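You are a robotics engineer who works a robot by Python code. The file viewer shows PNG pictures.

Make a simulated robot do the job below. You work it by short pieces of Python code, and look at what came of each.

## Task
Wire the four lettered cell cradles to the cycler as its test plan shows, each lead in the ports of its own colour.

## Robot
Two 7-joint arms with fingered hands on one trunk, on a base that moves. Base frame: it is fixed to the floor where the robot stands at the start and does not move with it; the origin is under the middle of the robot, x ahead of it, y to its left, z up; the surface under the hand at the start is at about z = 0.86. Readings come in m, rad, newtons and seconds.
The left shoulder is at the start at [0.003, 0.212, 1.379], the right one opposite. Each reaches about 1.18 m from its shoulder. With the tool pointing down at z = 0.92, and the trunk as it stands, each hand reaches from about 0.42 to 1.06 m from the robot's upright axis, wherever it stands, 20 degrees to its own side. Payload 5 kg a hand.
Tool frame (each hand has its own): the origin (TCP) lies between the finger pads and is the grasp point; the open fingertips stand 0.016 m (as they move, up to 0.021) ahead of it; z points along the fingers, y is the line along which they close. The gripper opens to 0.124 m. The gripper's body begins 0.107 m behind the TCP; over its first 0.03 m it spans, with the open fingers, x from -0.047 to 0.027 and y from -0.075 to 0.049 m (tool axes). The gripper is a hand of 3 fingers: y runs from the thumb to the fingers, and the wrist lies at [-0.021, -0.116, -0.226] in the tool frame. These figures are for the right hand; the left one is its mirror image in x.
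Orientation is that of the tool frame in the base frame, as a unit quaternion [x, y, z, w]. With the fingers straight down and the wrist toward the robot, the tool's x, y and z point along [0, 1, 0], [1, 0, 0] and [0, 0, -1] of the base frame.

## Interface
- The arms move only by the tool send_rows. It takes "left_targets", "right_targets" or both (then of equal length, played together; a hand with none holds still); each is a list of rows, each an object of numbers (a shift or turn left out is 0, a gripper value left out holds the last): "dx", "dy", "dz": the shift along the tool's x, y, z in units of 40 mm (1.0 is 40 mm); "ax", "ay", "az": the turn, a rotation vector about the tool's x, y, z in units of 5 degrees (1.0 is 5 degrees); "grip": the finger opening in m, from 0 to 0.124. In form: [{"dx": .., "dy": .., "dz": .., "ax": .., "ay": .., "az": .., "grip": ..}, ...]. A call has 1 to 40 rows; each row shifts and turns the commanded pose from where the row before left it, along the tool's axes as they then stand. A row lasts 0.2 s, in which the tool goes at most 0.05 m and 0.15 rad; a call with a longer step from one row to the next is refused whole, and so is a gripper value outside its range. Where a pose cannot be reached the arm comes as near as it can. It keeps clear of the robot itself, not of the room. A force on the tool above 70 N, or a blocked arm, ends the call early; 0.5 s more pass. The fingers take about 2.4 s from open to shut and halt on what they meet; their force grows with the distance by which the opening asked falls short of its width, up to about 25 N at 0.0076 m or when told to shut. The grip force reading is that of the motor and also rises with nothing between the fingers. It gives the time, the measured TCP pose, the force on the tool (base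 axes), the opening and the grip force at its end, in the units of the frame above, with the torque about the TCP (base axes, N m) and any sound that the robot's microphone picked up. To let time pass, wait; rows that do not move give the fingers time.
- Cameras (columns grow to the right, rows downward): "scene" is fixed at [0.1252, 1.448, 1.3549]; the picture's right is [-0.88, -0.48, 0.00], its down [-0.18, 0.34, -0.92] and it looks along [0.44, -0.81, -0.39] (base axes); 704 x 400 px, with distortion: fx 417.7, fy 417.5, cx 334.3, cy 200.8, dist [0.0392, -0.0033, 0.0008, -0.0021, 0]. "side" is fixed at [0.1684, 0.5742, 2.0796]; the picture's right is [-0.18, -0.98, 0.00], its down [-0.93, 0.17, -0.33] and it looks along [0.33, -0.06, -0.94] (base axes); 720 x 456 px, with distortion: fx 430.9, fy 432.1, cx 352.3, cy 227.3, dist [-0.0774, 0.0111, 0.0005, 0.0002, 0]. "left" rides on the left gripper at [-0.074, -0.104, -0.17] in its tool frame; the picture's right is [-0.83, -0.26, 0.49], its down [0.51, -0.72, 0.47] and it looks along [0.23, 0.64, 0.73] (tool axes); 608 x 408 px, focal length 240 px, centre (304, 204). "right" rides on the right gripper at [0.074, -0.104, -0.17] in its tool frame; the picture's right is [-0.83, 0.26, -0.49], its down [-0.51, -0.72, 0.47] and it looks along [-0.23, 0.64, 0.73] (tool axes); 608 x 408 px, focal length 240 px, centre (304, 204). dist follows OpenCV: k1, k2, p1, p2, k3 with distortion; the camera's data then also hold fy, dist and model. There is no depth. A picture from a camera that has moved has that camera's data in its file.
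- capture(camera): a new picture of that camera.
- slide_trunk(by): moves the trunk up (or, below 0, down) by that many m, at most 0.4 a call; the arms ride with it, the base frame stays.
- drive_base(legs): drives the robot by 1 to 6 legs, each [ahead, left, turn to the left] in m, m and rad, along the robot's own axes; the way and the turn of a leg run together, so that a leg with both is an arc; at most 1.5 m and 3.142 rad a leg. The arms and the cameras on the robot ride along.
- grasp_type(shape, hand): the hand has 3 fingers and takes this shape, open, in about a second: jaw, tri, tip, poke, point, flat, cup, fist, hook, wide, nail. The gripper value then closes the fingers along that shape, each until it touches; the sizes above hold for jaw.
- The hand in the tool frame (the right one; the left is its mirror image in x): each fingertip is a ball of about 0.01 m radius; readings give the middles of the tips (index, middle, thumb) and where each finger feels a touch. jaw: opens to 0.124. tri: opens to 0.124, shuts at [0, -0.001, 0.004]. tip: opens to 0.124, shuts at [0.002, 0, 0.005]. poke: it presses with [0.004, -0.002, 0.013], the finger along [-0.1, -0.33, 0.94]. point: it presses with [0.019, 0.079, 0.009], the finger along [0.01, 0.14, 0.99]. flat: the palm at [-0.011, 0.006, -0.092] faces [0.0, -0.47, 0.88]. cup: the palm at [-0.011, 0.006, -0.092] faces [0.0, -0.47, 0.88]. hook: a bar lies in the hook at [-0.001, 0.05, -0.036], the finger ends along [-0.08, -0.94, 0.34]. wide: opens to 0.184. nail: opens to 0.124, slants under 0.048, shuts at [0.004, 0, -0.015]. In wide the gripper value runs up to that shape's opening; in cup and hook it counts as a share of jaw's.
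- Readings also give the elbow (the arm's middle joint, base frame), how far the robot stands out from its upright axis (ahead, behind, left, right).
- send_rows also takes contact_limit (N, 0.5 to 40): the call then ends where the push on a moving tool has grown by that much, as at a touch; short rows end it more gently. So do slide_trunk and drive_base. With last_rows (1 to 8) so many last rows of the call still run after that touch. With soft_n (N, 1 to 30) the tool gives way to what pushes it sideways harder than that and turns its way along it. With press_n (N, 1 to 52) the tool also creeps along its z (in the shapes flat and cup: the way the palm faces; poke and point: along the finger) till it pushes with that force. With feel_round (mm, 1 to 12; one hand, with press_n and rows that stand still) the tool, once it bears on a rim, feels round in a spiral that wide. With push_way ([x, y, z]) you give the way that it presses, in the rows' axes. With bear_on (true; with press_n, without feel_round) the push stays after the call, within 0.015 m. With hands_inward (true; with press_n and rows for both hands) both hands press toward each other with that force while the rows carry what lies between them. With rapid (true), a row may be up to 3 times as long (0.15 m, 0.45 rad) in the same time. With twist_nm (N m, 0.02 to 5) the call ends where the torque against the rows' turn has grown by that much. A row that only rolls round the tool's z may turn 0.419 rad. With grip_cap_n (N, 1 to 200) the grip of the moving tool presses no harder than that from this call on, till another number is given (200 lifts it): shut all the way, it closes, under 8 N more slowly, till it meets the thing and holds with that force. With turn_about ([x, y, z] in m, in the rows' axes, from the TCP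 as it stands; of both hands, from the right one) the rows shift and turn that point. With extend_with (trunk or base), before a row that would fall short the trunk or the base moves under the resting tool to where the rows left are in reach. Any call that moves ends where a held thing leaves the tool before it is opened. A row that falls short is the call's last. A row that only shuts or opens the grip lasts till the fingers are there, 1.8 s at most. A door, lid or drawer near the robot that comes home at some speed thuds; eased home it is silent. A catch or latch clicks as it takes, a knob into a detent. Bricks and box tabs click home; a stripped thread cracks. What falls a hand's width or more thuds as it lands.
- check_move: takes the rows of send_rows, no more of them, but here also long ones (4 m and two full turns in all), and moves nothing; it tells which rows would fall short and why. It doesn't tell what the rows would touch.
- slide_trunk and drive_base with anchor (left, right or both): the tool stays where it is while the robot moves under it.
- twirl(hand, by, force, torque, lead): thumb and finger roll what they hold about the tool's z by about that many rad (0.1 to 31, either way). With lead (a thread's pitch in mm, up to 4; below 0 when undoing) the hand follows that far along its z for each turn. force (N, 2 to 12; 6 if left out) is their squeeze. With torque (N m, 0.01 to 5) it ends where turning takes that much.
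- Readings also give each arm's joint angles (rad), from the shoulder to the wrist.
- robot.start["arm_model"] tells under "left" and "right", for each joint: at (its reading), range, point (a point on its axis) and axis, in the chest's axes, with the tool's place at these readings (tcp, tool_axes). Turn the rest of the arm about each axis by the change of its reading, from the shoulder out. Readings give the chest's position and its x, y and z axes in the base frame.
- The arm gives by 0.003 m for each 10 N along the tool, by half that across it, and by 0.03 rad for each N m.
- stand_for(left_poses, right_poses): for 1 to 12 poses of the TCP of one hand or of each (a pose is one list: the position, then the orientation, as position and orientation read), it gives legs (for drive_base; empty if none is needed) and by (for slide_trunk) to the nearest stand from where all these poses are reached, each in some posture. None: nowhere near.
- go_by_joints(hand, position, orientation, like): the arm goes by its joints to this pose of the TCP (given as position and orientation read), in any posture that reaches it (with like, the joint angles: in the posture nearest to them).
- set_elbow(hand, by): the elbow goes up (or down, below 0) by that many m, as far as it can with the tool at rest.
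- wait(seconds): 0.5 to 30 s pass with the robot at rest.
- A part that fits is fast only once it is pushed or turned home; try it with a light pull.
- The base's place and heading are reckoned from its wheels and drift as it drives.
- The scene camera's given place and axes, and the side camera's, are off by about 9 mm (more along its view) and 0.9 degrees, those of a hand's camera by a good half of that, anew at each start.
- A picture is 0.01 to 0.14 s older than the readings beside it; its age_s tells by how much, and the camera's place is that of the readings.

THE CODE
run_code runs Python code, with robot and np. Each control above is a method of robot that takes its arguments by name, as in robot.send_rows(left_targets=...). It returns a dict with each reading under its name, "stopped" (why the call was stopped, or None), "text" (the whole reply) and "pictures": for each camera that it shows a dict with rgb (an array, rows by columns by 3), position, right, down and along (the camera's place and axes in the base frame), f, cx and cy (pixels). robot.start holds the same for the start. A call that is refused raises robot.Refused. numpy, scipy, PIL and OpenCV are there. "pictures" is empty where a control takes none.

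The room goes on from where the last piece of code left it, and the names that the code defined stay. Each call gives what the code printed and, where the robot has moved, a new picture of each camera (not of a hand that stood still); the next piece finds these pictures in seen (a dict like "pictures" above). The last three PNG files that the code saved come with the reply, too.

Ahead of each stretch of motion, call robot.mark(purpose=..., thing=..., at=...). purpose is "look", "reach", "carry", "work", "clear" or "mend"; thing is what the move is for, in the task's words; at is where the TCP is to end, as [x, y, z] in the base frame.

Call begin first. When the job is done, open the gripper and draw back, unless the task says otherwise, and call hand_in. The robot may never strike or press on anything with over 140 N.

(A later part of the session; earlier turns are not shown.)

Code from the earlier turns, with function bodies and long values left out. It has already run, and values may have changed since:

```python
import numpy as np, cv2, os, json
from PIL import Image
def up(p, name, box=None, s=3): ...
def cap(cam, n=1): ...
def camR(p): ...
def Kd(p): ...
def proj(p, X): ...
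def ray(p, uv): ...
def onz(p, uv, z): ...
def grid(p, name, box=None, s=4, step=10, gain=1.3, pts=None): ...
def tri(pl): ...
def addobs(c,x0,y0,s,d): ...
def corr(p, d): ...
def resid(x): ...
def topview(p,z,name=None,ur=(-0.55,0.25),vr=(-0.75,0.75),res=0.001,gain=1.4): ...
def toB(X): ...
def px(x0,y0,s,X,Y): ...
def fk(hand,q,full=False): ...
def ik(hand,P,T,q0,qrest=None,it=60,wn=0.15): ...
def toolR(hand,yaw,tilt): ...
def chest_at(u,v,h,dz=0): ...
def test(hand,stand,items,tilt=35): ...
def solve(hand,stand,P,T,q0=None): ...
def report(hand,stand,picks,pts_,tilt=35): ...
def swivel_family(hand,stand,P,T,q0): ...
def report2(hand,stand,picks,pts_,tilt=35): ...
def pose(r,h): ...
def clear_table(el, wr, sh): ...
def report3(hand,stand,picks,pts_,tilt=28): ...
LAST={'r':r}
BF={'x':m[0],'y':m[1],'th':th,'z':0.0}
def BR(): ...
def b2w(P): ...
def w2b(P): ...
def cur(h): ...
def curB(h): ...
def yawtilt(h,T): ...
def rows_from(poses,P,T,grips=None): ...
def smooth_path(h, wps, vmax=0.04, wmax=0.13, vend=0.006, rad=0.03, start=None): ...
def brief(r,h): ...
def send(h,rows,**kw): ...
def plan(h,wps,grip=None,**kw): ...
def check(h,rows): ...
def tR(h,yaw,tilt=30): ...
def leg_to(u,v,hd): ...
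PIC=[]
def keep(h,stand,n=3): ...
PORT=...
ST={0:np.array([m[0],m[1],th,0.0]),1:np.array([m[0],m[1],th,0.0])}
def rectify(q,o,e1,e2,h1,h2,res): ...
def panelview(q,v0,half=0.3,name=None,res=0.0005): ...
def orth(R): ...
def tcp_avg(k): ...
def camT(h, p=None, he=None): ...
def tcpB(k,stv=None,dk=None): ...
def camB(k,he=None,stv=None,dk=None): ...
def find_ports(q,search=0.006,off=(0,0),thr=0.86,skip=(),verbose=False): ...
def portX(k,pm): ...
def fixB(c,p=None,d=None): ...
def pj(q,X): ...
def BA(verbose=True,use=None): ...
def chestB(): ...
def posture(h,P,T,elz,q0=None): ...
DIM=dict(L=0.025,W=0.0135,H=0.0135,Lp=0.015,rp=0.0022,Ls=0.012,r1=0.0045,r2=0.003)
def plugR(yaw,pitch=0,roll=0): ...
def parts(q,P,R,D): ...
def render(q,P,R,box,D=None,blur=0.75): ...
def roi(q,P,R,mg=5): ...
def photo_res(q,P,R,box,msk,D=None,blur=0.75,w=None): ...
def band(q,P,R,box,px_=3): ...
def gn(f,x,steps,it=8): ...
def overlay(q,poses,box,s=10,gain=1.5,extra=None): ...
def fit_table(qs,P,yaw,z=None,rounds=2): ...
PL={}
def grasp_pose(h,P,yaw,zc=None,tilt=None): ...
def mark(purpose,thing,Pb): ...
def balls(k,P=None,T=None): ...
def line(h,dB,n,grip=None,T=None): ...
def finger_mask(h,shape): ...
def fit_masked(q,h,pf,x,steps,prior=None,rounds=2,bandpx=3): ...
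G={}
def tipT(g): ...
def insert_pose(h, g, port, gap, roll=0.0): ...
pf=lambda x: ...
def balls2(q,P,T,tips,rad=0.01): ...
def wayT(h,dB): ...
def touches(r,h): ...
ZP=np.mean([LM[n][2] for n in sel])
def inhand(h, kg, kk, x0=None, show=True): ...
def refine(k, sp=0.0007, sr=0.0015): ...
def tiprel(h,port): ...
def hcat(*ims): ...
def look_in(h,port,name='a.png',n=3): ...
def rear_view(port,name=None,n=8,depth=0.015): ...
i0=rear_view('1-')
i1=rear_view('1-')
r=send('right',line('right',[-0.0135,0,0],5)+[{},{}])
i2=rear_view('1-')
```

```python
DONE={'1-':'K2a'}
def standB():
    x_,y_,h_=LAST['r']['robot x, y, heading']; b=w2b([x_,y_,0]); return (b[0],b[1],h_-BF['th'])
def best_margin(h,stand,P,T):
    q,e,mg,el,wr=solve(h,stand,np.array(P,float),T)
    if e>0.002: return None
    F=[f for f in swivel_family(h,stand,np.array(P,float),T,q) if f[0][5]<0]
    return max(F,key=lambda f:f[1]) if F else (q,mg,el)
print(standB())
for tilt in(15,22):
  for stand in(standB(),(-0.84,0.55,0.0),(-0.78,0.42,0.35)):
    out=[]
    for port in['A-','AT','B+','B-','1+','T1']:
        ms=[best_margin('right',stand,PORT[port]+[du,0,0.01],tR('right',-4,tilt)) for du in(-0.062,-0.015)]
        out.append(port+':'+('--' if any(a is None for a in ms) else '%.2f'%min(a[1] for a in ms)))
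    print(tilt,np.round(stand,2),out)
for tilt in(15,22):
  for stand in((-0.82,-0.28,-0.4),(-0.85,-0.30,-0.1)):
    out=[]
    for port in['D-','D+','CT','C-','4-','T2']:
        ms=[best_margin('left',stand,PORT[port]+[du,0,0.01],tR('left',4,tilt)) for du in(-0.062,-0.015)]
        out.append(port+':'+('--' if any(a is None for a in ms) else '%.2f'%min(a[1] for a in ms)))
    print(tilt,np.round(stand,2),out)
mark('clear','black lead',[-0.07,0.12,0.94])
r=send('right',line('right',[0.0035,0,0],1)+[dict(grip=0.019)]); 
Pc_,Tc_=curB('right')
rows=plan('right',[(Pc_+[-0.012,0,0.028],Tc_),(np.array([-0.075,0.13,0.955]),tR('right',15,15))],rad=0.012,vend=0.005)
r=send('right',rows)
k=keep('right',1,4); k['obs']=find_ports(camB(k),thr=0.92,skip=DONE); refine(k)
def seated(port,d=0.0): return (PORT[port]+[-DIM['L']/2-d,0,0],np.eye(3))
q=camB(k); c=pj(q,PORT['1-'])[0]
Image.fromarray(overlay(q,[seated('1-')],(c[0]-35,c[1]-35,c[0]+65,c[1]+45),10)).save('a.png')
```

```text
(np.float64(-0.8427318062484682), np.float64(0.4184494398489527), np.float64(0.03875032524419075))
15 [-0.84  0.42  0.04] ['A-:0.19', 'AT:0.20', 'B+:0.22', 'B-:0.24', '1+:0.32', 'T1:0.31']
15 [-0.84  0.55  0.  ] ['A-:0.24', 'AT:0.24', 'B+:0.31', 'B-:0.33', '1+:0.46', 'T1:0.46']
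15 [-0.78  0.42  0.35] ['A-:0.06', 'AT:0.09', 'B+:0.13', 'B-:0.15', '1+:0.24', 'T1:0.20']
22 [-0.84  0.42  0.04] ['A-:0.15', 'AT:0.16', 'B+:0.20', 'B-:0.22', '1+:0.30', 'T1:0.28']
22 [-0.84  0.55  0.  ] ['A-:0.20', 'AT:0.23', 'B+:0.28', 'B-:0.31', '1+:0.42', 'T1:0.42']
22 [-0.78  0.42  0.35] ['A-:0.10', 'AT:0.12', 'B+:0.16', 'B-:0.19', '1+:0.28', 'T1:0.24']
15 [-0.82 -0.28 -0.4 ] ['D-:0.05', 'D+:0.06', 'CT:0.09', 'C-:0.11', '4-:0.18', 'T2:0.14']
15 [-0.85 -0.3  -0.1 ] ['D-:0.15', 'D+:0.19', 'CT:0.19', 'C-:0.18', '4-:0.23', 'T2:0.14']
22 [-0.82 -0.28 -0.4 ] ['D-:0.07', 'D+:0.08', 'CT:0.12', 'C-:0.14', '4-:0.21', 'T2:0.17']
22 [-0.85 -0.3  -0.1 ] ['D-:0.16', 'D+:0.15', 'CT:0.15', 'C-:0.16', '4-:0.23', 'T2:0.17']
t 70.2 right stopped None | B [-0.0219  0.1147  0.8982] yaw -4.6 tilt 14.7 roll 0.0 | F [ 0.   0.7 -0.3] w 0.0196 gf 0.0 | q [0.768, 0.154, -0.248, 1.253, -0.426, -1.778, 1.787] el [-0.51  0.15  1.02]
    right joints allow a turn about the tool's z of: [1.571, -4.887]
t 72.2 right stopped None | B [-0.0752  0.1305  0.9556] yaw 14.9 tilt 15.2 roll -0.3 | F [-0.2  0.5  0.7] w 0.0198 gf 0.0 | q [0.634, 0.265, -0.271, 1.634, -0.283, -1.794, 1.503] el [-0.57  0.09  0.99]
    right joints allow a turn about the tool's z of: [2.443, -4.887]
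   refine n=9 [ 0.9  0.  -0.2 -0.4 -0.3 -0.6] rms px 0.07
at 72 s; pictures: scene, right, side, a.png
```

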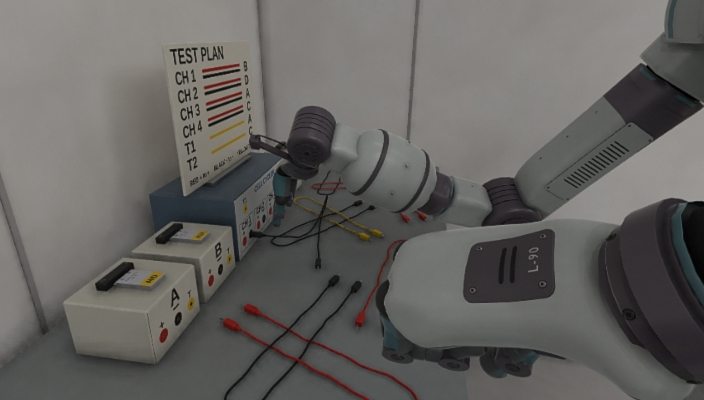

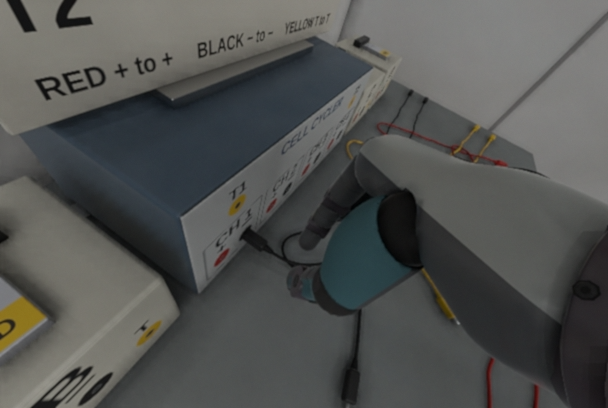

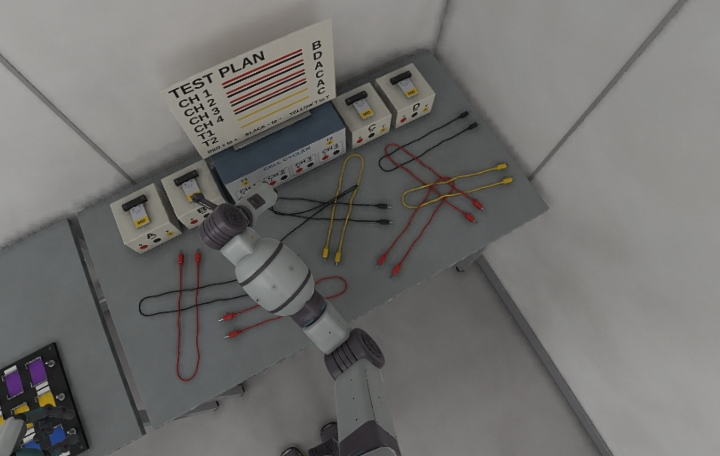

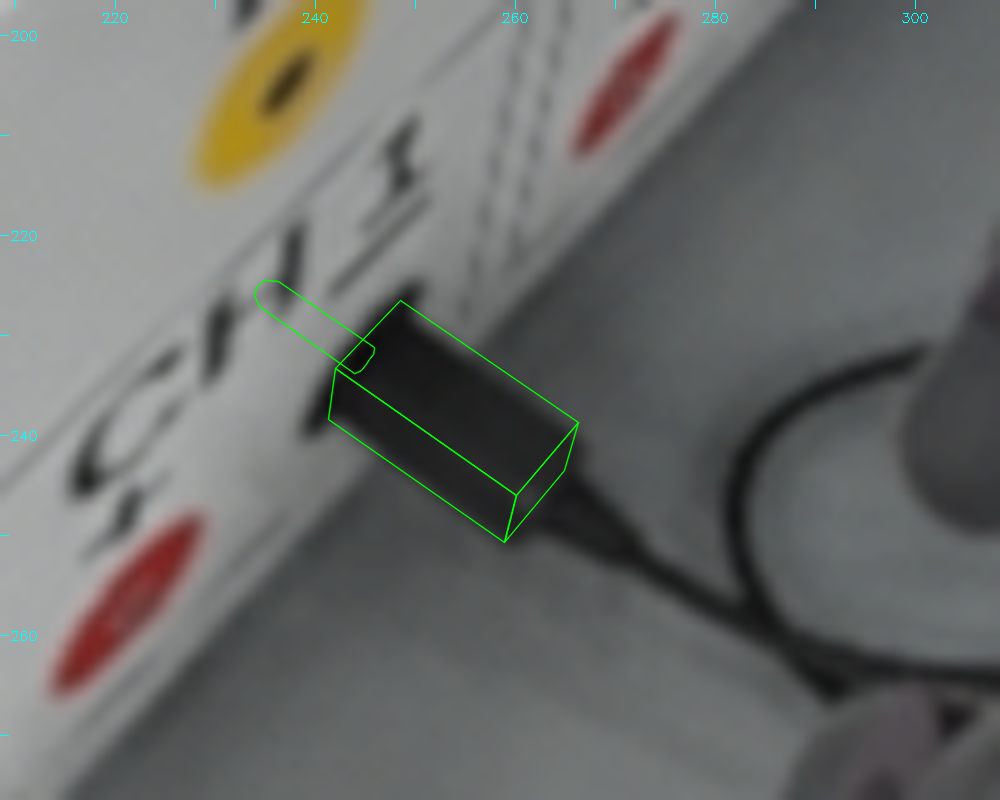

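```python
TILT=15; BACK=0.004; ZC=0.8765; SKEW={'right':np.radians(-4.5),'left':np.radians(4.5)}
COL={'K':'black lead','R':'red lead','Y':'yellow lead'}
def here(h):
    k=PIC[-1]
    if k['h']==h and np.allclose(k['P'],cur(h)[0],atol=1e-6): return tcpB(k)
    return curB(h)
def shot(h,n=3,thr=0.92):
    k=keep(h,max(ST),n); k['obs']=find_ports(camB(k),thr=thr,skip=DONE); refine(k); return k
def measure(h,name,k=None,img='a.png'):
    k=k or shot(h); q=camB(k); P,y=PL[name][:2]
    fm=np.ones(q['rgb'].shape[:2],np.uint8); pts=np.array([(283,300),(284,280),(292,270),(300,266),(317,262),(322,240),(330,200),(420,200),(420,340),(290,340)],float)
    if h=='left': pts[:,0]=607-pts[:,0]
    cv2.fillPoly(fm,[np.round(pts).astype(np.int32)],0); fm=fm>0; x=np.r_[P[:2],y]
    for bp in(6,4,3):
        P0=np.r_[x[:2],ZP]; R0=plugR(x[2]); b=roi(q,P0,R0,8); mk=band(q,P0,R0,b,bp)&fm[b[1]:b[3],b[0]:b[2]]
        x,r_,sd=gn(lambda x:photo_res(q,np.r_[x[:2],ZP],plugR(x[2]),b,mk,blur=0.85).ravel(),x,[3e-4,3e-4,0.02])
    PL[name]=(np.r_[x[:2],ZP],x[2],np.sqrt(np.mean(r_**2)))
    print('   ',name,PL[name][0].round(4),'yaw %.1f'%np.degrees(x[2]),'rms %.1f'%PL[name][2],'moved',((PL[name][0]-P)*1e3).round(1),'%.1f'%np.degrees(x[2]-y))
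    c=pj(q,PL[name][0])[0]
    if img: Image.fromarray(overlay(q,[(PL[name][0],plugR(x[2]))],(c[0]-50,c[1]-40,c[0]+50,c[1]+40),7)).save(img)
    return k
def pregrasp(h,name):
    P,y=PL[name][:2]; Pg,Tg=grasp_pose(h,P,y+SKEW[h],zc=ZC); return Pg-0.033*Tg[:,2],Tg,Pg
def reach(h,name,via=(),go=True,grip=0.021,**kw):
    Pp_,Tg,Pg=pregrasp(h,name); rows=plan(h,list(via)+[(Pp_+[0,0,0.02],Tg),(Pp_,Tg)],grip=grip,start=here(h),**kw)
    c=robot.check_move(**{h+'_targets':rows})
    if not c['text'].startswith('every row is in reach') or not go: print(len(rows),c['text']); return None
    mark('reach',COL[name[0]],Pg); send(h,rows); return measure(h,name)
k=reach('right','K2b')
```

```text
t 75.7 right stopped None | B [-0.1744  0.1581  0.9124] yaw 96.7 tilt 14.8 roll -0.0 | F [ 1.3 -0.6  0.2] w 0.0218 gf 0.0 | q [0.393, 0.679, -0.265, 1.826, 0.77, -1.169, 0.389] el [-0.69 -0.09  1.02]
    right joints allow a turn about the tool's z of: [1.396, -3.316]
   refine n=7 [ 0.8  0.3 -0.6 -0.  -0.  -0.5] rms px 0.05
    K2b [-0.1783  0.1731  0.8655] yaw 100.0 rms 9.4 moved [-0.4  0.4  0.9] -1.1
at 76 s; pictures: scene, right, side, a.png
```

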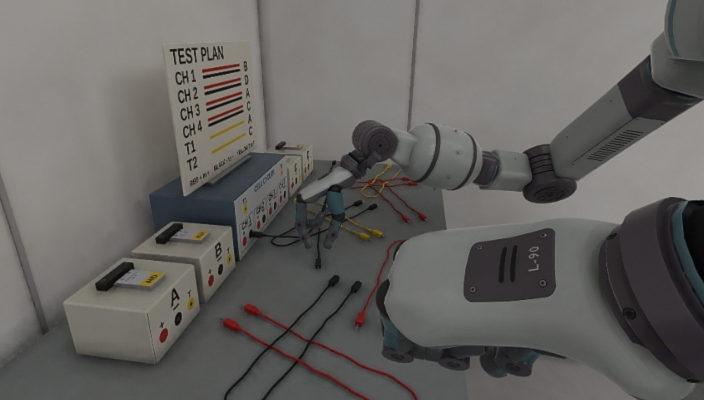

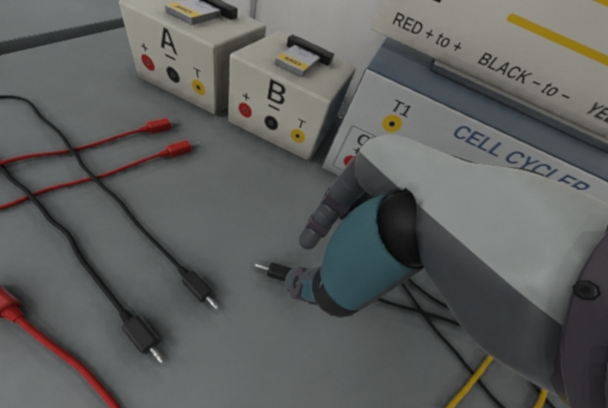

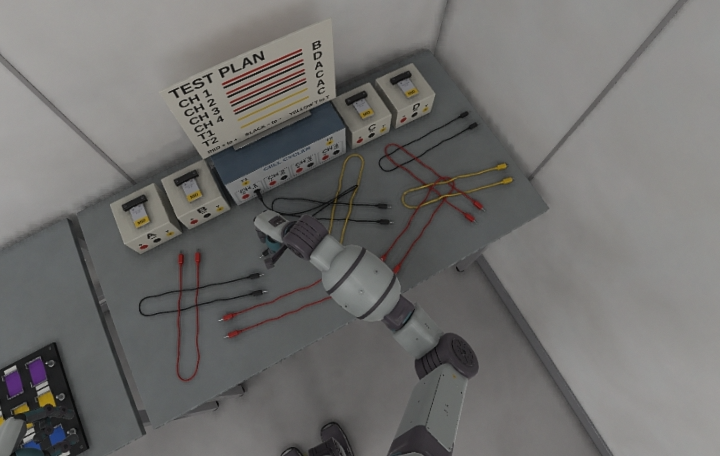

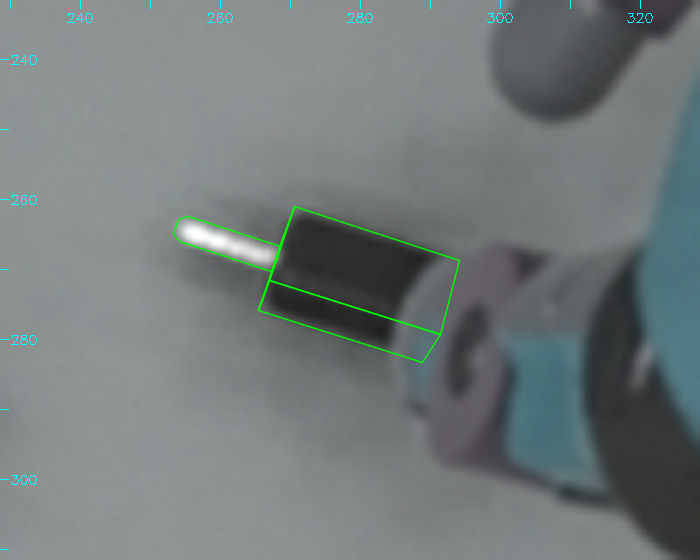

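```python
KG={}
def grasp(h,name,press=7):
    P,y=PL[name][:2]; Pg,Tg=grasp_pose(h,P,y+SKEW[h],zc=ZC-0.001)
    mark('reach',COL[name[0]],Pg+[0,0,-0.002])
    r=send(h,plan(h,[(Pg,Tg)],start=here(h),vmax=0.02,vend=0.004))
    r=send(h,line(h,[0,0,-0.002],1)+[{}]*3+[dict(grip=0.0)],press_n=press,push_way=wayT(h,[0,0,-1]),grip_cap_n=9); touches(r,h)
    KG[h]=shot(h); G[h]=inhand(h,KG[h],KG[h]); return r
def carry(h,name,port,via=None,gap=0.03,lift=0.035,zmid=0.94,go=True):
    Pi,Ti=insert_pose(h,G[h],port,gap); Pc_,Tc_=here(h)
    if via is None:
        y0=yawtilt(h,Tc_)[0]; via=[(np.array([min((Pc_[0]+Pi[0])/2,-0.095),Pc_[1]*0.35+Pi[1]*0.65,max(zmid,Pi[2]+0.025)]),toolR(h,0.35*y0,np.radians(TILT)))]
    rows=plan(h,[(Pc_+[0,0,lift],Tc_)]+list(via)+[(Pi,Ti)],start=(Pc_,Tc_),rad=0.022,wmax=0.12,vmax=0.035)
    c=robot.check_move(**{h+'_targets':rows})
    if not c['text'].startswith('every row is in reach') or not go: print(len(rows),c['text']); return None
    mark('carry',COL[name[0]],Pi); r=send(h,rows); touches(r,h)
    if r['stopped']: return None
    return lineup(h,port)
def lineup(h,port):
    k=shot(h,4,thr=0.9); g0=G[h]; G[h]=inhand(h,KG[h],k); P_,T_=tcpB(k); g=G[h]; gB=(P_+T_@g[0],T_@g[1])
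    print('   tip moved in hand',((tipT(g)-tipT(g0))*1e3).round(1),'tip-port',((P_+T_@tipT(g)-PORT[port])*1e3).round(1),list(k['obs']))
    bx=(225,220,330,290) if h=='right' else (277,220,382,290)
    ia=overlay(camB(k),[gB],bx,8,extra=[PORT[port][None]])
    qs=fixB('scene',cap('scene',6)); c=pj(qs,PORT[port])[0]; w=int(np.clip(0.06*418/np.linalg.norm(PORT[port]-qs['position']),16,45))
    ib=overlay(qs,[gB],(c[0]-0.3*w,c[1]-0.7*w,c[0]+1.7*w,c[1]+0.7*w),int(560/(1.4*w)),gain=2,extra=[PORT[port][None]])
    Image.fromarray(hcat(ia,ib)).save('a.png'); return k
grasp('right','K2b')
k=carry('right','K2b','B-')
```

```text
t 76.9 right stopped None | B [-0.1761  0.1679  0.8797] yaw 95.7 tilt 14.9 roll -0.1 | F [0.  0.7 0.3] w 0.0218 gf 0.1 | q [0.367, 0.649, -0.283, 1.801, 0.719, -1.126, 0.4] el [-0.69 -0.07  1.01]
    right joints allow a turn about the tool's z of: [1.396, -3.316]
t 79.3 right stopped None | B [-0.1761  0.1675  0.8768] yaw 95.8 tilt 14.9 roll 0.0 | F [-2.2 -0.4  5. ] w 0.0058 gf 9.1 | q [0.365, 0.648, -0.284, 1.796, 0.719, -1.122, 0.398] el [-0.69 -0.07  1.01]
    right_touch: [[0.003, 0.0051, 0.0053], -, [-0.0021, -0.0125, 0.0081]] / right joints allow a turn about the tool's z of: [1.396, -3.316]
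   tips [0.0042, 0.0119, 0.005] [-0.0005, -0.0158, 0.0042] mid [-0.0111, -0.0046, -0.064] | tip z [np.float64(0.873), np.float64(0.8726)] touch z [np.float64(0.8724), None, np.float64(0.8684)]
   refine n=7 [ 0.   0.4 -0.2 -0.4 -0.3 -0.5] rms px 0.04
   in hand [ 0.0028 -0.0016  0.0125] skew 7.5 tip [ 0.0292 -0.0052  0.0195] rms 10.8 tcp z at grasp 0.8769
t 83.6 right stopped None | B [-0.064   0.2794  0.9022] yaw -7.5 tilt 15.0 roll -0.1 | F [ 0.5  0.3 -0.4] w 0.0052 gf 4.2 | q [0.749, -0.021, -0.367, 1.293, -0.527, -1.951, 1.948] el [-0.52  0.24  1.01]
    right_touch: [[0.0027, 0.0058, 0.0046], -, [0.0017, -0.0071, 0.0053]] / right joints allow a turn about the tool's z of: [1.571, -5.585]
   tips [0.0034, 0.0128, 0.0061] [-0.0005, -0.0158, 0.0042] mid [-0.0116, -0.0044, -0.0674] | tip z [np.float64(0.8972), np.float64(0.898)] touch z [np.float64(0.8984), None, np.float64(0.8975)]
   refine n=3 [-0.3 -0.1  0.1  0.5  0.1  0.4] rms px 0.19
   in hand [ 0.0025 -0.0017  0.0124] skew 4.7 tip [ 0.029  -0.004   0.0195] rms 4.6 tcp z at grasp 0.8769
   tip moved in hand [-0.2  1.3 -0.1] tip-port [-30.8  -1.5  -1.6] ['B+', 'B-', 'BT']
at 89 s; pictures: scene, right, side, a.png
```

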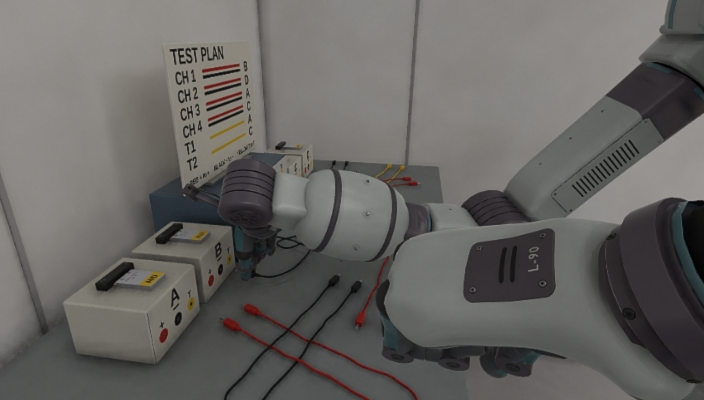

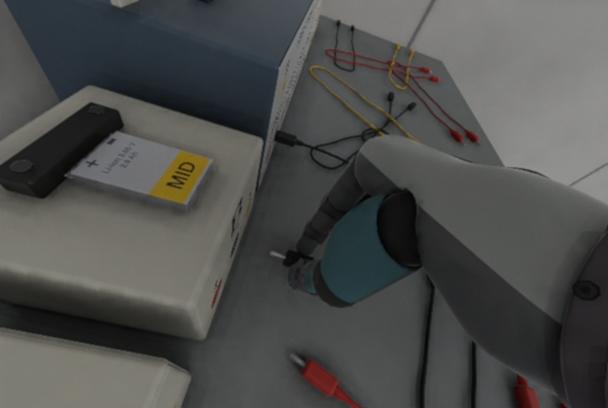

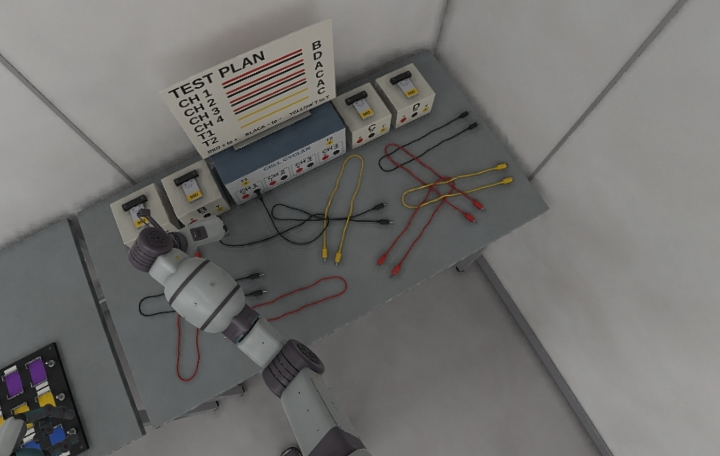

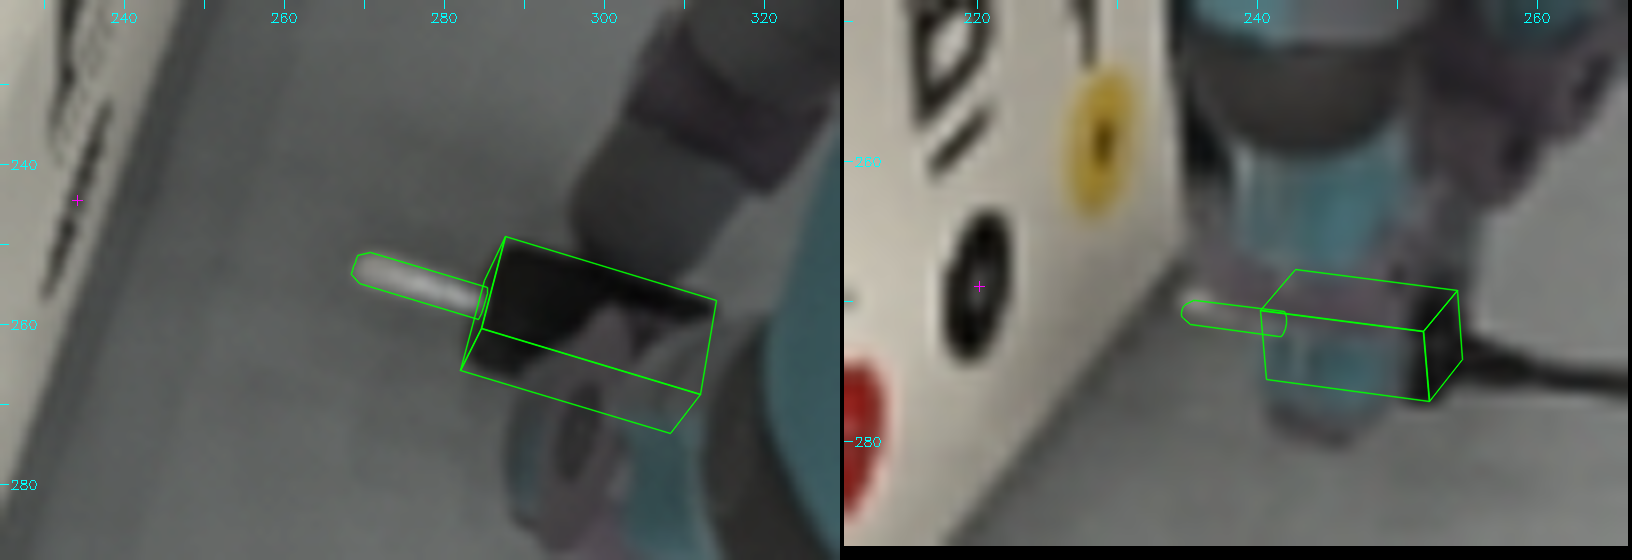

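```python
def heard(r): return ' '.join(l for l in r['text'].split('\n') if l.startswith('heard'))
def enter(h,name,port,off=(0,0),cap_=20):
    Pi,Ti=insert_pose(h,G[h],port,0.003); Pi=Pi+[0,off[0],off[1]]
    mark('work',COL[name[0]],Pi+[0.018,0,0])
    r=send(h,plan(h,[(Pi+[-0.006,0,0],Ti),(Pi,Ti)],start=here(h),vmax=0.012,vend=0.003,rad=0.005),grip_cap_n=cap_)
    r=send(h,line(h,[0.0085,0,0],5),contact_limit=3.5); d=tiprel(h,port); print('   tip',d)
    return (r['stopped'] is None and d[0]>2.5) or d[0]>4
def push(h,port,dist=0.021,down=0.002,lim=21):
    r=send(h,line(h,[dist,0,-down],int(dist/0.0022)),contact_limit=lim); touches(r,h); print('   tip',tiprel(h,port))
    return 'snap' in heard(r)
ok=enter('right','K2b','B-',off=(0,-0.0002)); print(ok)
if ok: sn=push('right','B-'); print(sn)
k=look_in('right','B-')
```

```text
t 91.4 right stopped None | B [-0.0354  0.2781  0.9046] yaw -5.3 tilt 14.6 roll -0.1 | F [-0.3  0.3 -0.5] w 0.004 gf 9.4 | q [0.799, -0.028, -0.36, 1.204, -0.51, -1.892, 1.923] el [-0.51  0.24  1.03]
    right_touch: [[0.0027, 0.0046, 0.0063], -, [0.001, -0.0073, 0.0049]] / right joints allow a turn about the tool's z of: [1.396, -5.236]
t 93.2 right stopped stopped in row 4 (right hand): the force on the tool changed by as much as was asked; the commanded pose now lies on the row's line, as far along as the tool got | B [-0.0329  0.2775  0.9047] yaw -5.1 tilt 14.7 roll -0.0 | F [-2.  -0.7  1.1] w 0.0038 gf 13.9 | q [0.806, -0.03, -0.358, 1.197, -0.511, -1.887, 1.923] el [-0.5   0.24  1.03]
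    right_touch: [[0.0017, 0.0055, 0.0048], -, [0.0008, -0.0081, 0.0053]] / right joints allow a turn about the tool's z of: [1.396, -5.236] / stopped in row 4 (right hand): the force on the tool changed by as much as was asked; the commanded pose now lies on the row's line, as far along as the tool got
   tip [ 0.3 -1.4 -0.7]
False
at 95 s; pictures: scene, right, side, a.png
```

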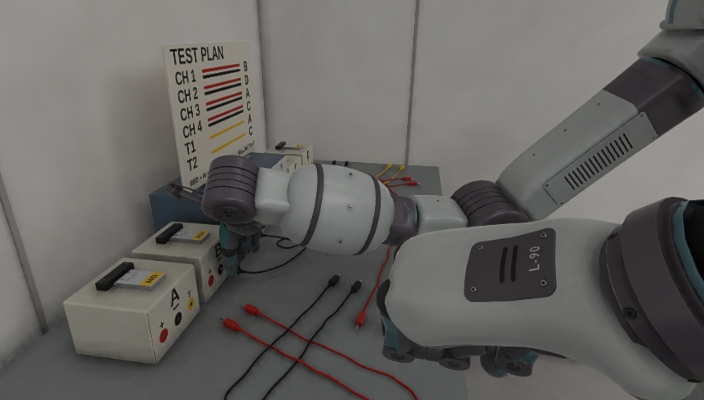

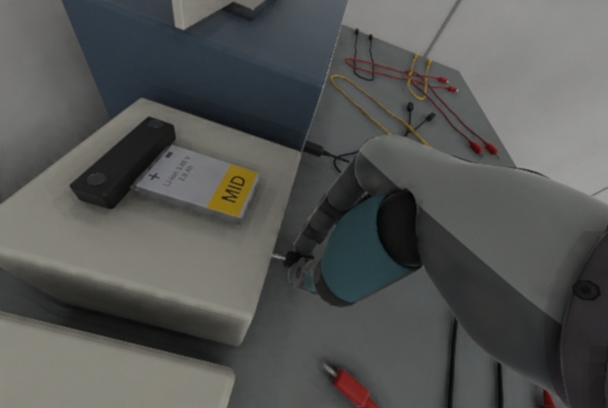

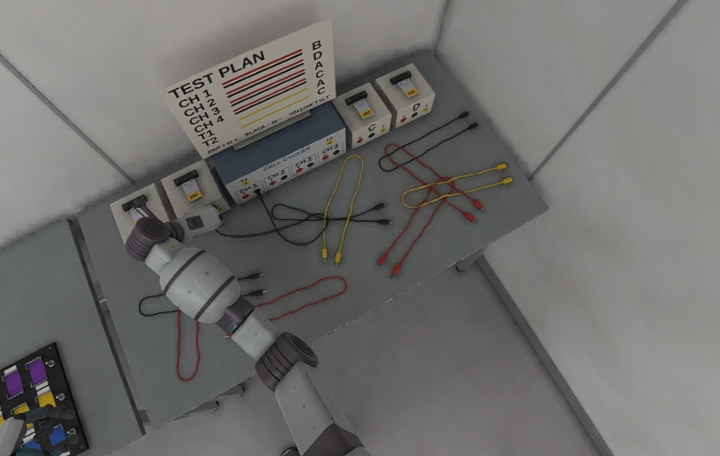

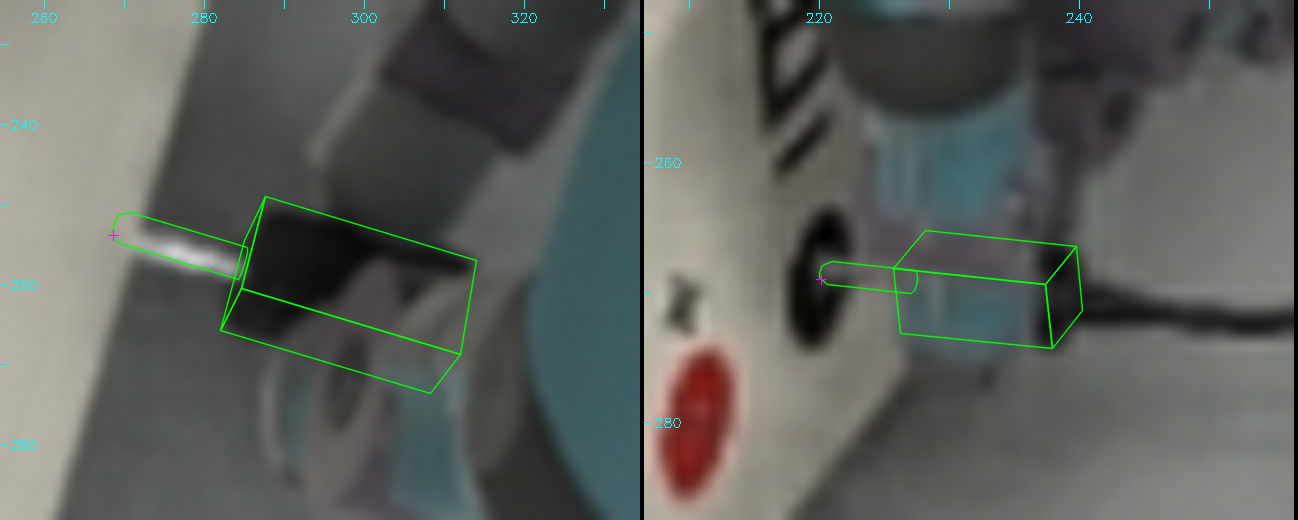

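```python
SC=cap('scene',12); qs=fixB('scene',SC)
kprev=[kk for kk in PIC if kk['h']=='right'][-2]
ia=grid(k['p'],None,(262,240,322,275),13,gain=1.8); ib=grid(kprev['p'],None,(262,240,322,275),13,gain=1.8)
Image.fromarray(np.vstack([ib,ia])).save('a.png')
im=rectify(qs,PORT['B-']+[-0.025,0,0],[-1,0,0],[0,0,-1],0.04,0.018,0.00006); im=np.clip(im*2.0,0,255).astype(np.uint8)
cv2.line(im,(0,300),(120,300),(0,255,255)); cv2.line(im,(1250,300),(1333,300),(0,255,255)); cv2.line(im,(250,0),(250,80),(0,255,255))
Image.fromarray(im).save('b.png')
```

```text
at 95 s; pictures: a.png, b.png
```

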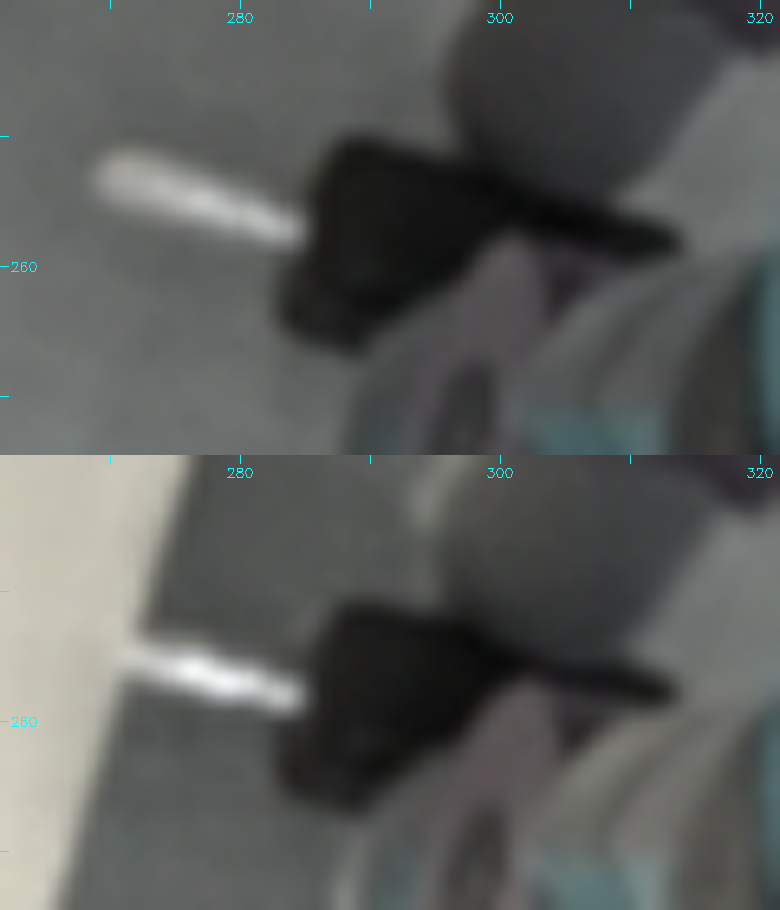

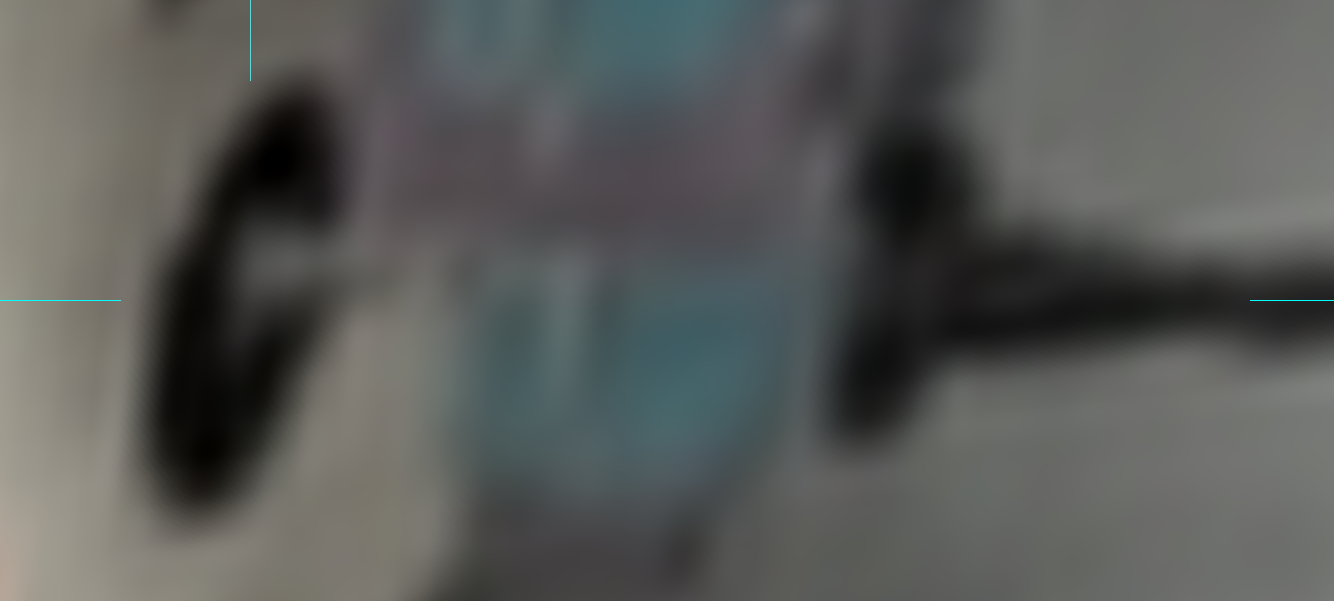

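```python
for i,kk in enumerate(PIC): print(i,kk['h'],tcpB(kk)[0].round(4),len(kk.get('obs',{})),end=' | ')
def patch(q,o,hu,hv,res=0.00025): return rectify(q,o,[0,-1,0],[-1,0,0],hv,hu,res).mean(-1)
def shift(a,b):
    n=16; cc=cv2.matchTemplate(b,np.ascontiguousarray(a[n:-n,n:-n]),cv2.TM_CCOEFF_NORMED); j,i=np.unravel_index(np.argmax(cc),cc.shape)
    i=int(np.clip(i,1,2*n-1)); j=int(np.clip(j,1,2*n-1))
    di=0.5*(cc[j,i-1]-cc[j,i+1])/(cc[j,i-1]-2*cc[j,i]+cc[j,i+1]); dj=0.5*(cc[j-1,i]-cc[j+1,i])/(cc[j-1,i]-2*cc[j,i]+cc[j+1,i])
    return np.round([-(j+dj-n)*0.25,-(i+di-n)*0.25,cc[j,i]],2)
print()
good=[kk for kk in PIC if kk['h']=='right' and kk['stand']==1 and len(kk.get('obs',{}))>=6 and 'dk' in kk]
for z in(0.961,0.963,0.965,0.967):
    o=[0.045,0.279,z]; a=patch(camB(kprev),o,0.025,0.018)
    print(z,'now',shift(a,patch(camB(k),o,0.025,0.018)),[shift(a,patch(camB(kk),o,0.025,0.018)) for kk in good[-6:-1]])
P_,T_=tcpB(k); print((P_+T_@tipT(G['right'])-PORT['B-'])*1e3)
Image.fromarray(hcat(*[np.repeat(np.clip(patch(camB(kk),[0.045,0.279,0.964],0.04,0.035)*1.5,0,255).astype(np.uint8)[...,None],3,-1) for kk in (kprev,k,good[-3])])).save('a.png')
```

```text
0 left [-0.3113  0.0282  1.2751] 17 | 1 right [-0.4428 -0.4659  1.2869] 12 | 2 left [-0.4405 -0.2587  1.1213] 1 | 3 left [-0.4108  0.6978  1.1215] 19 | 4 right [-0.3411  0.5022  1.2875] 8 | 5 right [-0.2115  0.1295  1.0599] 6 | 6 right [-0.1164  0.1438  0.9068] 7 | 7 right [-0.1144  0.1656  0.877 ] 7 | 8 right [-0.1139  0.1653  0.8773] 0 | 9 right [-0.1149  0.1654  0.9096] 6 | 10 right [-0.0709  0.1235  0.9158] 15 | 11 right [-0.1174  0.1771  0.9031] 5 | 12 right [-0.1202  0.1705  0.8799] 7 | 13 right [-0.1204  0.1707  0.8767] 7 | 14 right [-0.1082  0.1607  0.9374] 11 | 15 right [-0.0638  0.1166  0.9052] 4 | 16 right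 [-0.0368  0.1152  0.9046] 0 | 17 right [-0.0266  0.1155  0.9045] 0 | 18 right [-0.0219  0.116   0.9063] 0 | 19 right [-0.0196  0.1153  0.9053] 0 | 20 right [-0.0211  0.1164  0.9052] 0 | 21 right [-0.0257  0.1148  0.8985] 0 | 22 right [-0.0174  0.1144  0.8988] 0 | 23 right [-0.0749  0.1308  0.9543] 9 | 24 right [-0.1743  0.1573  0.9119] 7 | 25 right [-0.1767  0.1678  0.8769] 7 | 26 right [-0.064   0.2788  0.9036] 3 | 27 right [-0.0329  0.2779  0.906 ] 0 | 
0.961 now [-2.16 -0.47  0.99] [array([-9.32, -1.86,  0.34], dtype=float32), array([-8.05, -1.88,  0.35], dtype=float32), array([5.56, 3.34, 0.77], dtype=float32), array([ 0.48, -2.08, -0.23], dtype=float32), array([ 5.68, -0.26,  0.26], dtype=float32)]
0.963 now [-1.68 -0.47  0.99] [array([-35.  ,   3.53,   0.42], dtype=float32), array([-18.34,   3.74,   0.38], dtype=float32), array([3.27, 1.46, 0.79], dtype=float32), array([ 0.11, -3.78, -0.22], dtype=float32), array([-16.81,   5.4 ,   0.44], dtype=float32)]
0.965 now [-1.22 -0.48  0.99] [array([7.34, 6.95, 0.77], dtype=float32), array([ 8.01, 12.12,  0.73], dtype=float32), array([1.81, 3.35, 0.96], dtype=float32), array([ 0.24,  4.33, -0.18], dtype=float32), array([5.74, 1.37, 0.77], dtype=float32)]
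0.967 now [-0.75 -0.5   0.99] [array([1.83, 1.84, 0.94], dtype=float32), array([2.01, 1.89, 0.94], dtype=float32), array([0.3 , 1.39, 0.96], dtype=float32), array([-1.18,  1.61, -0.15], dtype=float32), array([2.01, 2.17, 0.89], dtype=float32)]
[ 0.22314123 -0.94740528  0.60818826]
at 95 s; pictures: a.png
```

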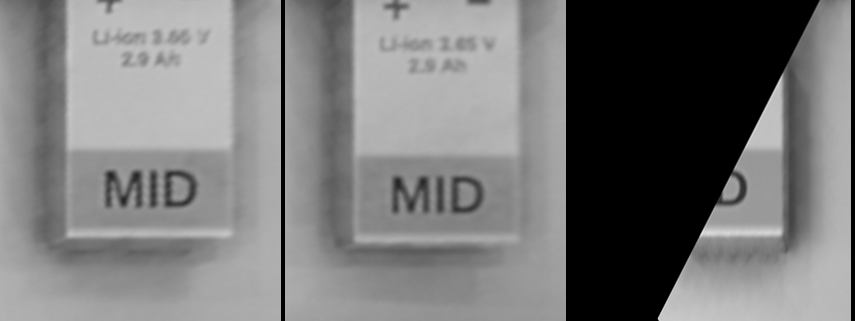

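```python
r=send('right',line('right',[-0.0007,-0.0016,-0.0007],2)+line('right',[0.0075,0,0],5),contact_limit=3.0); d=tiprel('right','B-'); print(d)
if d[0]>3:
    sn=push('right','B-'); print(sn)
k=look_in('right','B-')
```

```text
t 96.1 right stopped stopped in row 5 (right hand): the force on the tool changed by as much as was asked; the commanded pose now lies on the row's line, as far along as the tool got | B [-0.0321  0.2771  0.9042] yaw -5.2 tilt 14.8 roll -0.1 | F [-2.4  0.3  0.4] w 0.0033 gf 19.7 | q [0.803, -0.028, -0.356, 1.199, -0.511, -1.885, 1.922] el [-0.5   0.24  1.03]
    right_touch: [[0.0035, 0.0048, 0.0061], -, [0.0009, -0.0087, 0.0052]] / right joints allow a turn about the tool's z of: [1.396, -5.236] / stopped in row 5 (right hand): the force on the tool changed by as much as was asked; the commanded pose now lies on the row's line, as far along as the tool got
[ 1.1 -1.8 -1.2]
at 96 s; pictures: scene, side, a.png
```

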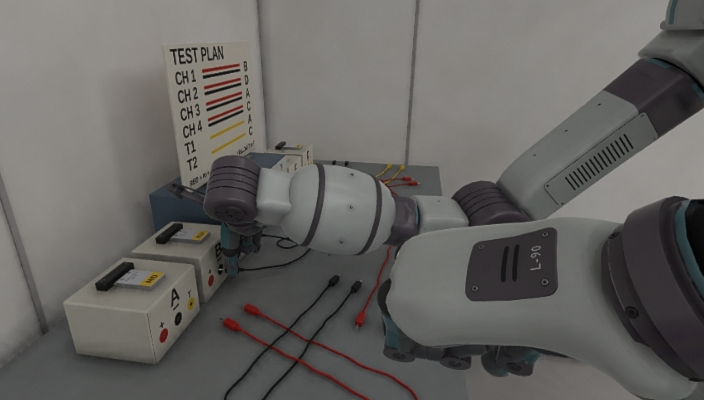

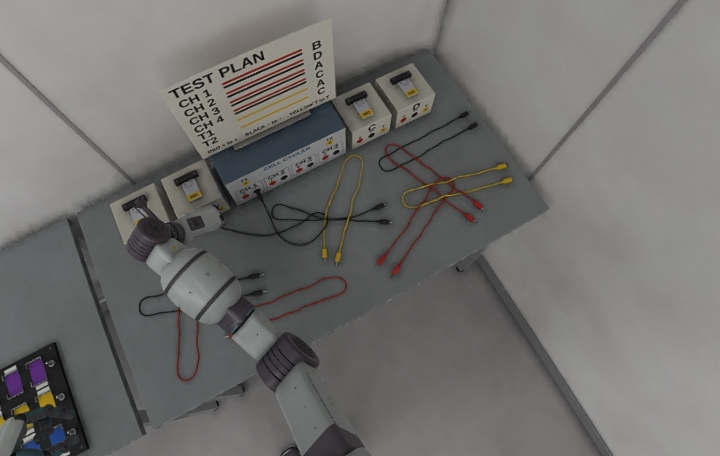

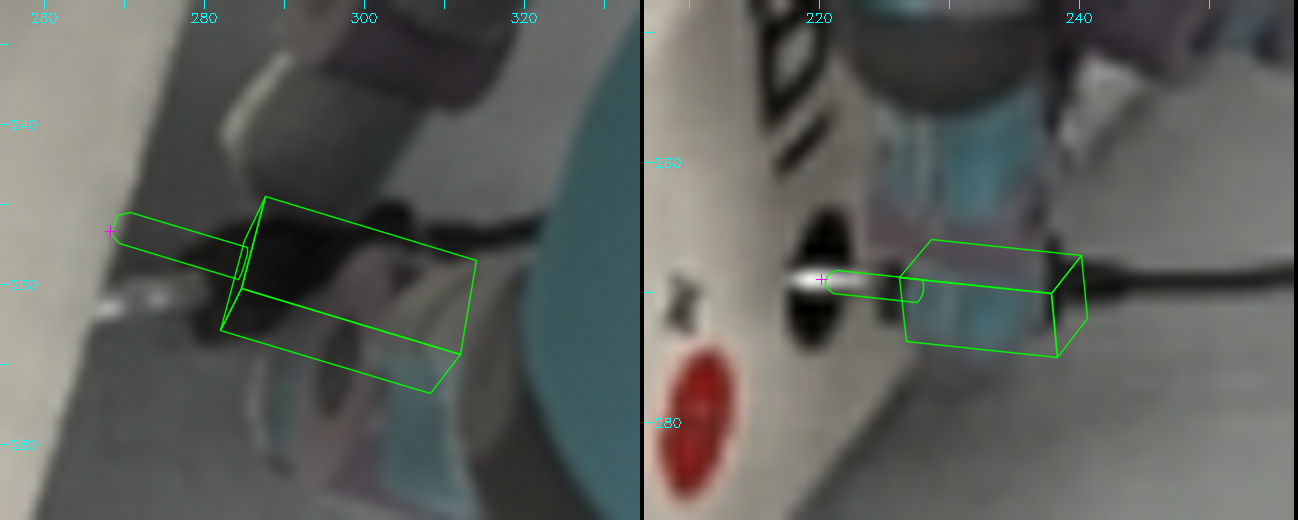

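```python
print(LAST['r']['right_fingertips'])
mark('mend','black lead',curB('right')[0]+[-0.008,0,0])
r=send('right',[{},{}]+line('right',[-0.008,0,0],3)+[{},{}],grip_cap_n=7); touches(r,'right')
k=look_in('right','B-')
```

```text
[[0.005, 0.0109, 0.0057], [-0.0123, -0.0028, -0.0708], [-0.0005, -0.015, 0.0043]]
t 97.6 right stopped stopped in row 4 (right hand): the held thing left the tool; the commanded pose is now the measured one | B [-0.0326  0.2768  0.9036] yaw -5.2 tilt 14.8 roll -0.1 | F [ 0.6 -0.  -0.8] w 0.0 gf 6.9 | q [0.803, -0.028, -0.354, 1.196, -0.511, -1.883, 1.922] el [-0.5   0.24  1.03]
    right joints allow a turn about the tool's z of: [1.396, -5.236] / stopped in row 4 (right hand): the held thing left the tool; the commanded pose is now the measured one
   tips [0.0027, 0.0089, 0.0065] [0.0001, -0.0105, 0.0043] mid [-0.0135, -0.0046, -0.0568] | tip z [np.float64(0.898), np.float64(0.8994)] touch z None
at 98 s; pictures: scene, right, side, a.png
```

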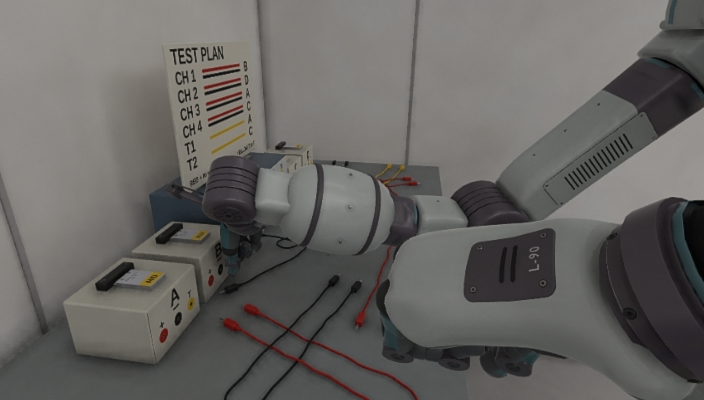

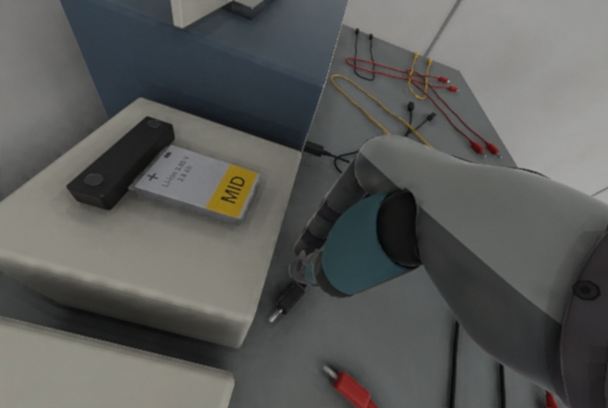

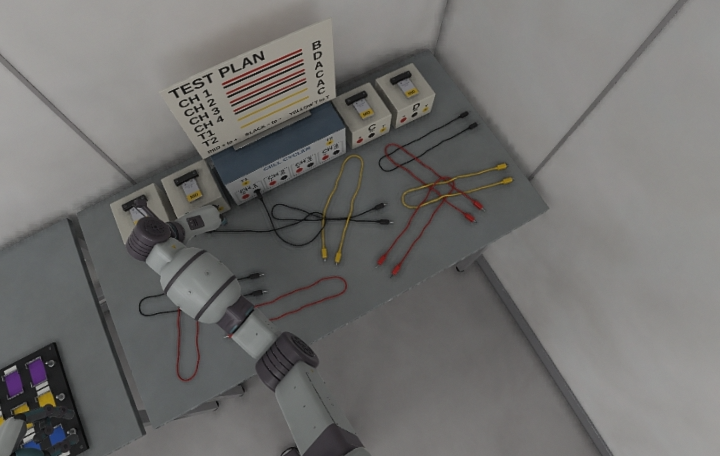

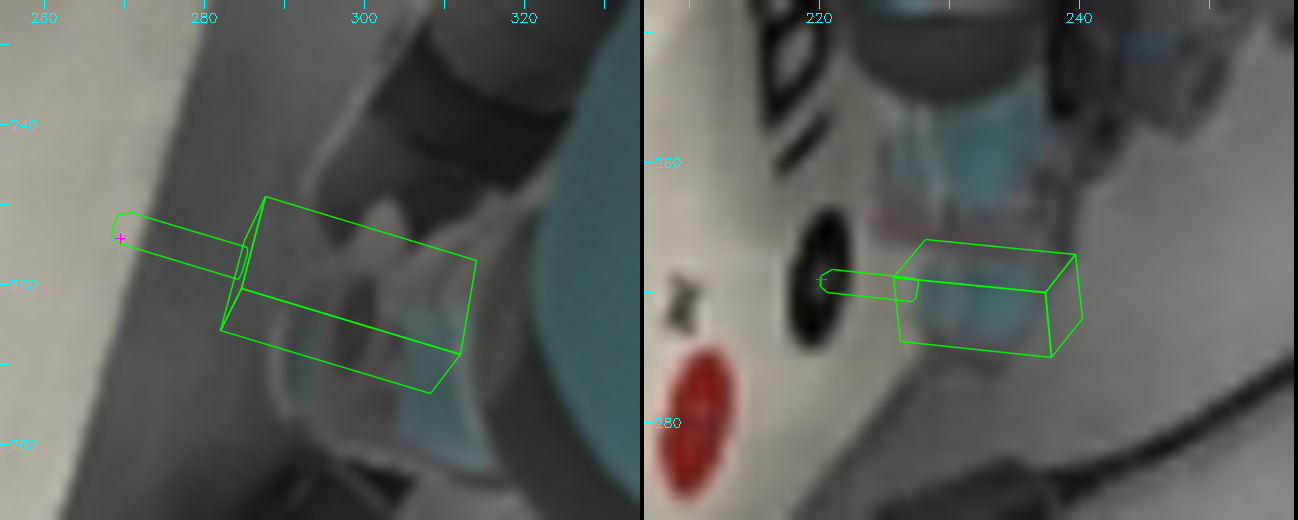

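```python
q=camB(k); g0=onz(q,(291,297),ZP)[0]; tip=onz(q,(271,321),ZP)[0]; y0=np.arctan2(*(tip-g0)[[1,0]])
qs=fixB('scene',cap('scene',6))
PL['K2b']=fit_table([qs],g0,y0); print(g0,np.degrees(y0),PL['K2b'][0],np.degrees(PL['K2b'][1]),PL['K2b'][2])
pl=[(PL['K2b'][0],plugR(PL['K2b'][1]))]
Image.fromarray(hcat(overlay(q,pl,(245,255,355,390),6,gain=2),overlay(qs,pl,(195,245,315,335),8,gain=1.8))).save('a.png')
```

```text
[-0.03115101  0.30083019  0.86552027] 62.15592977850013 [-0.03031359  0.29964001  0.86552027] 49.126764837381494 5.177387211929995
at 98 s; pictures: a.png
```

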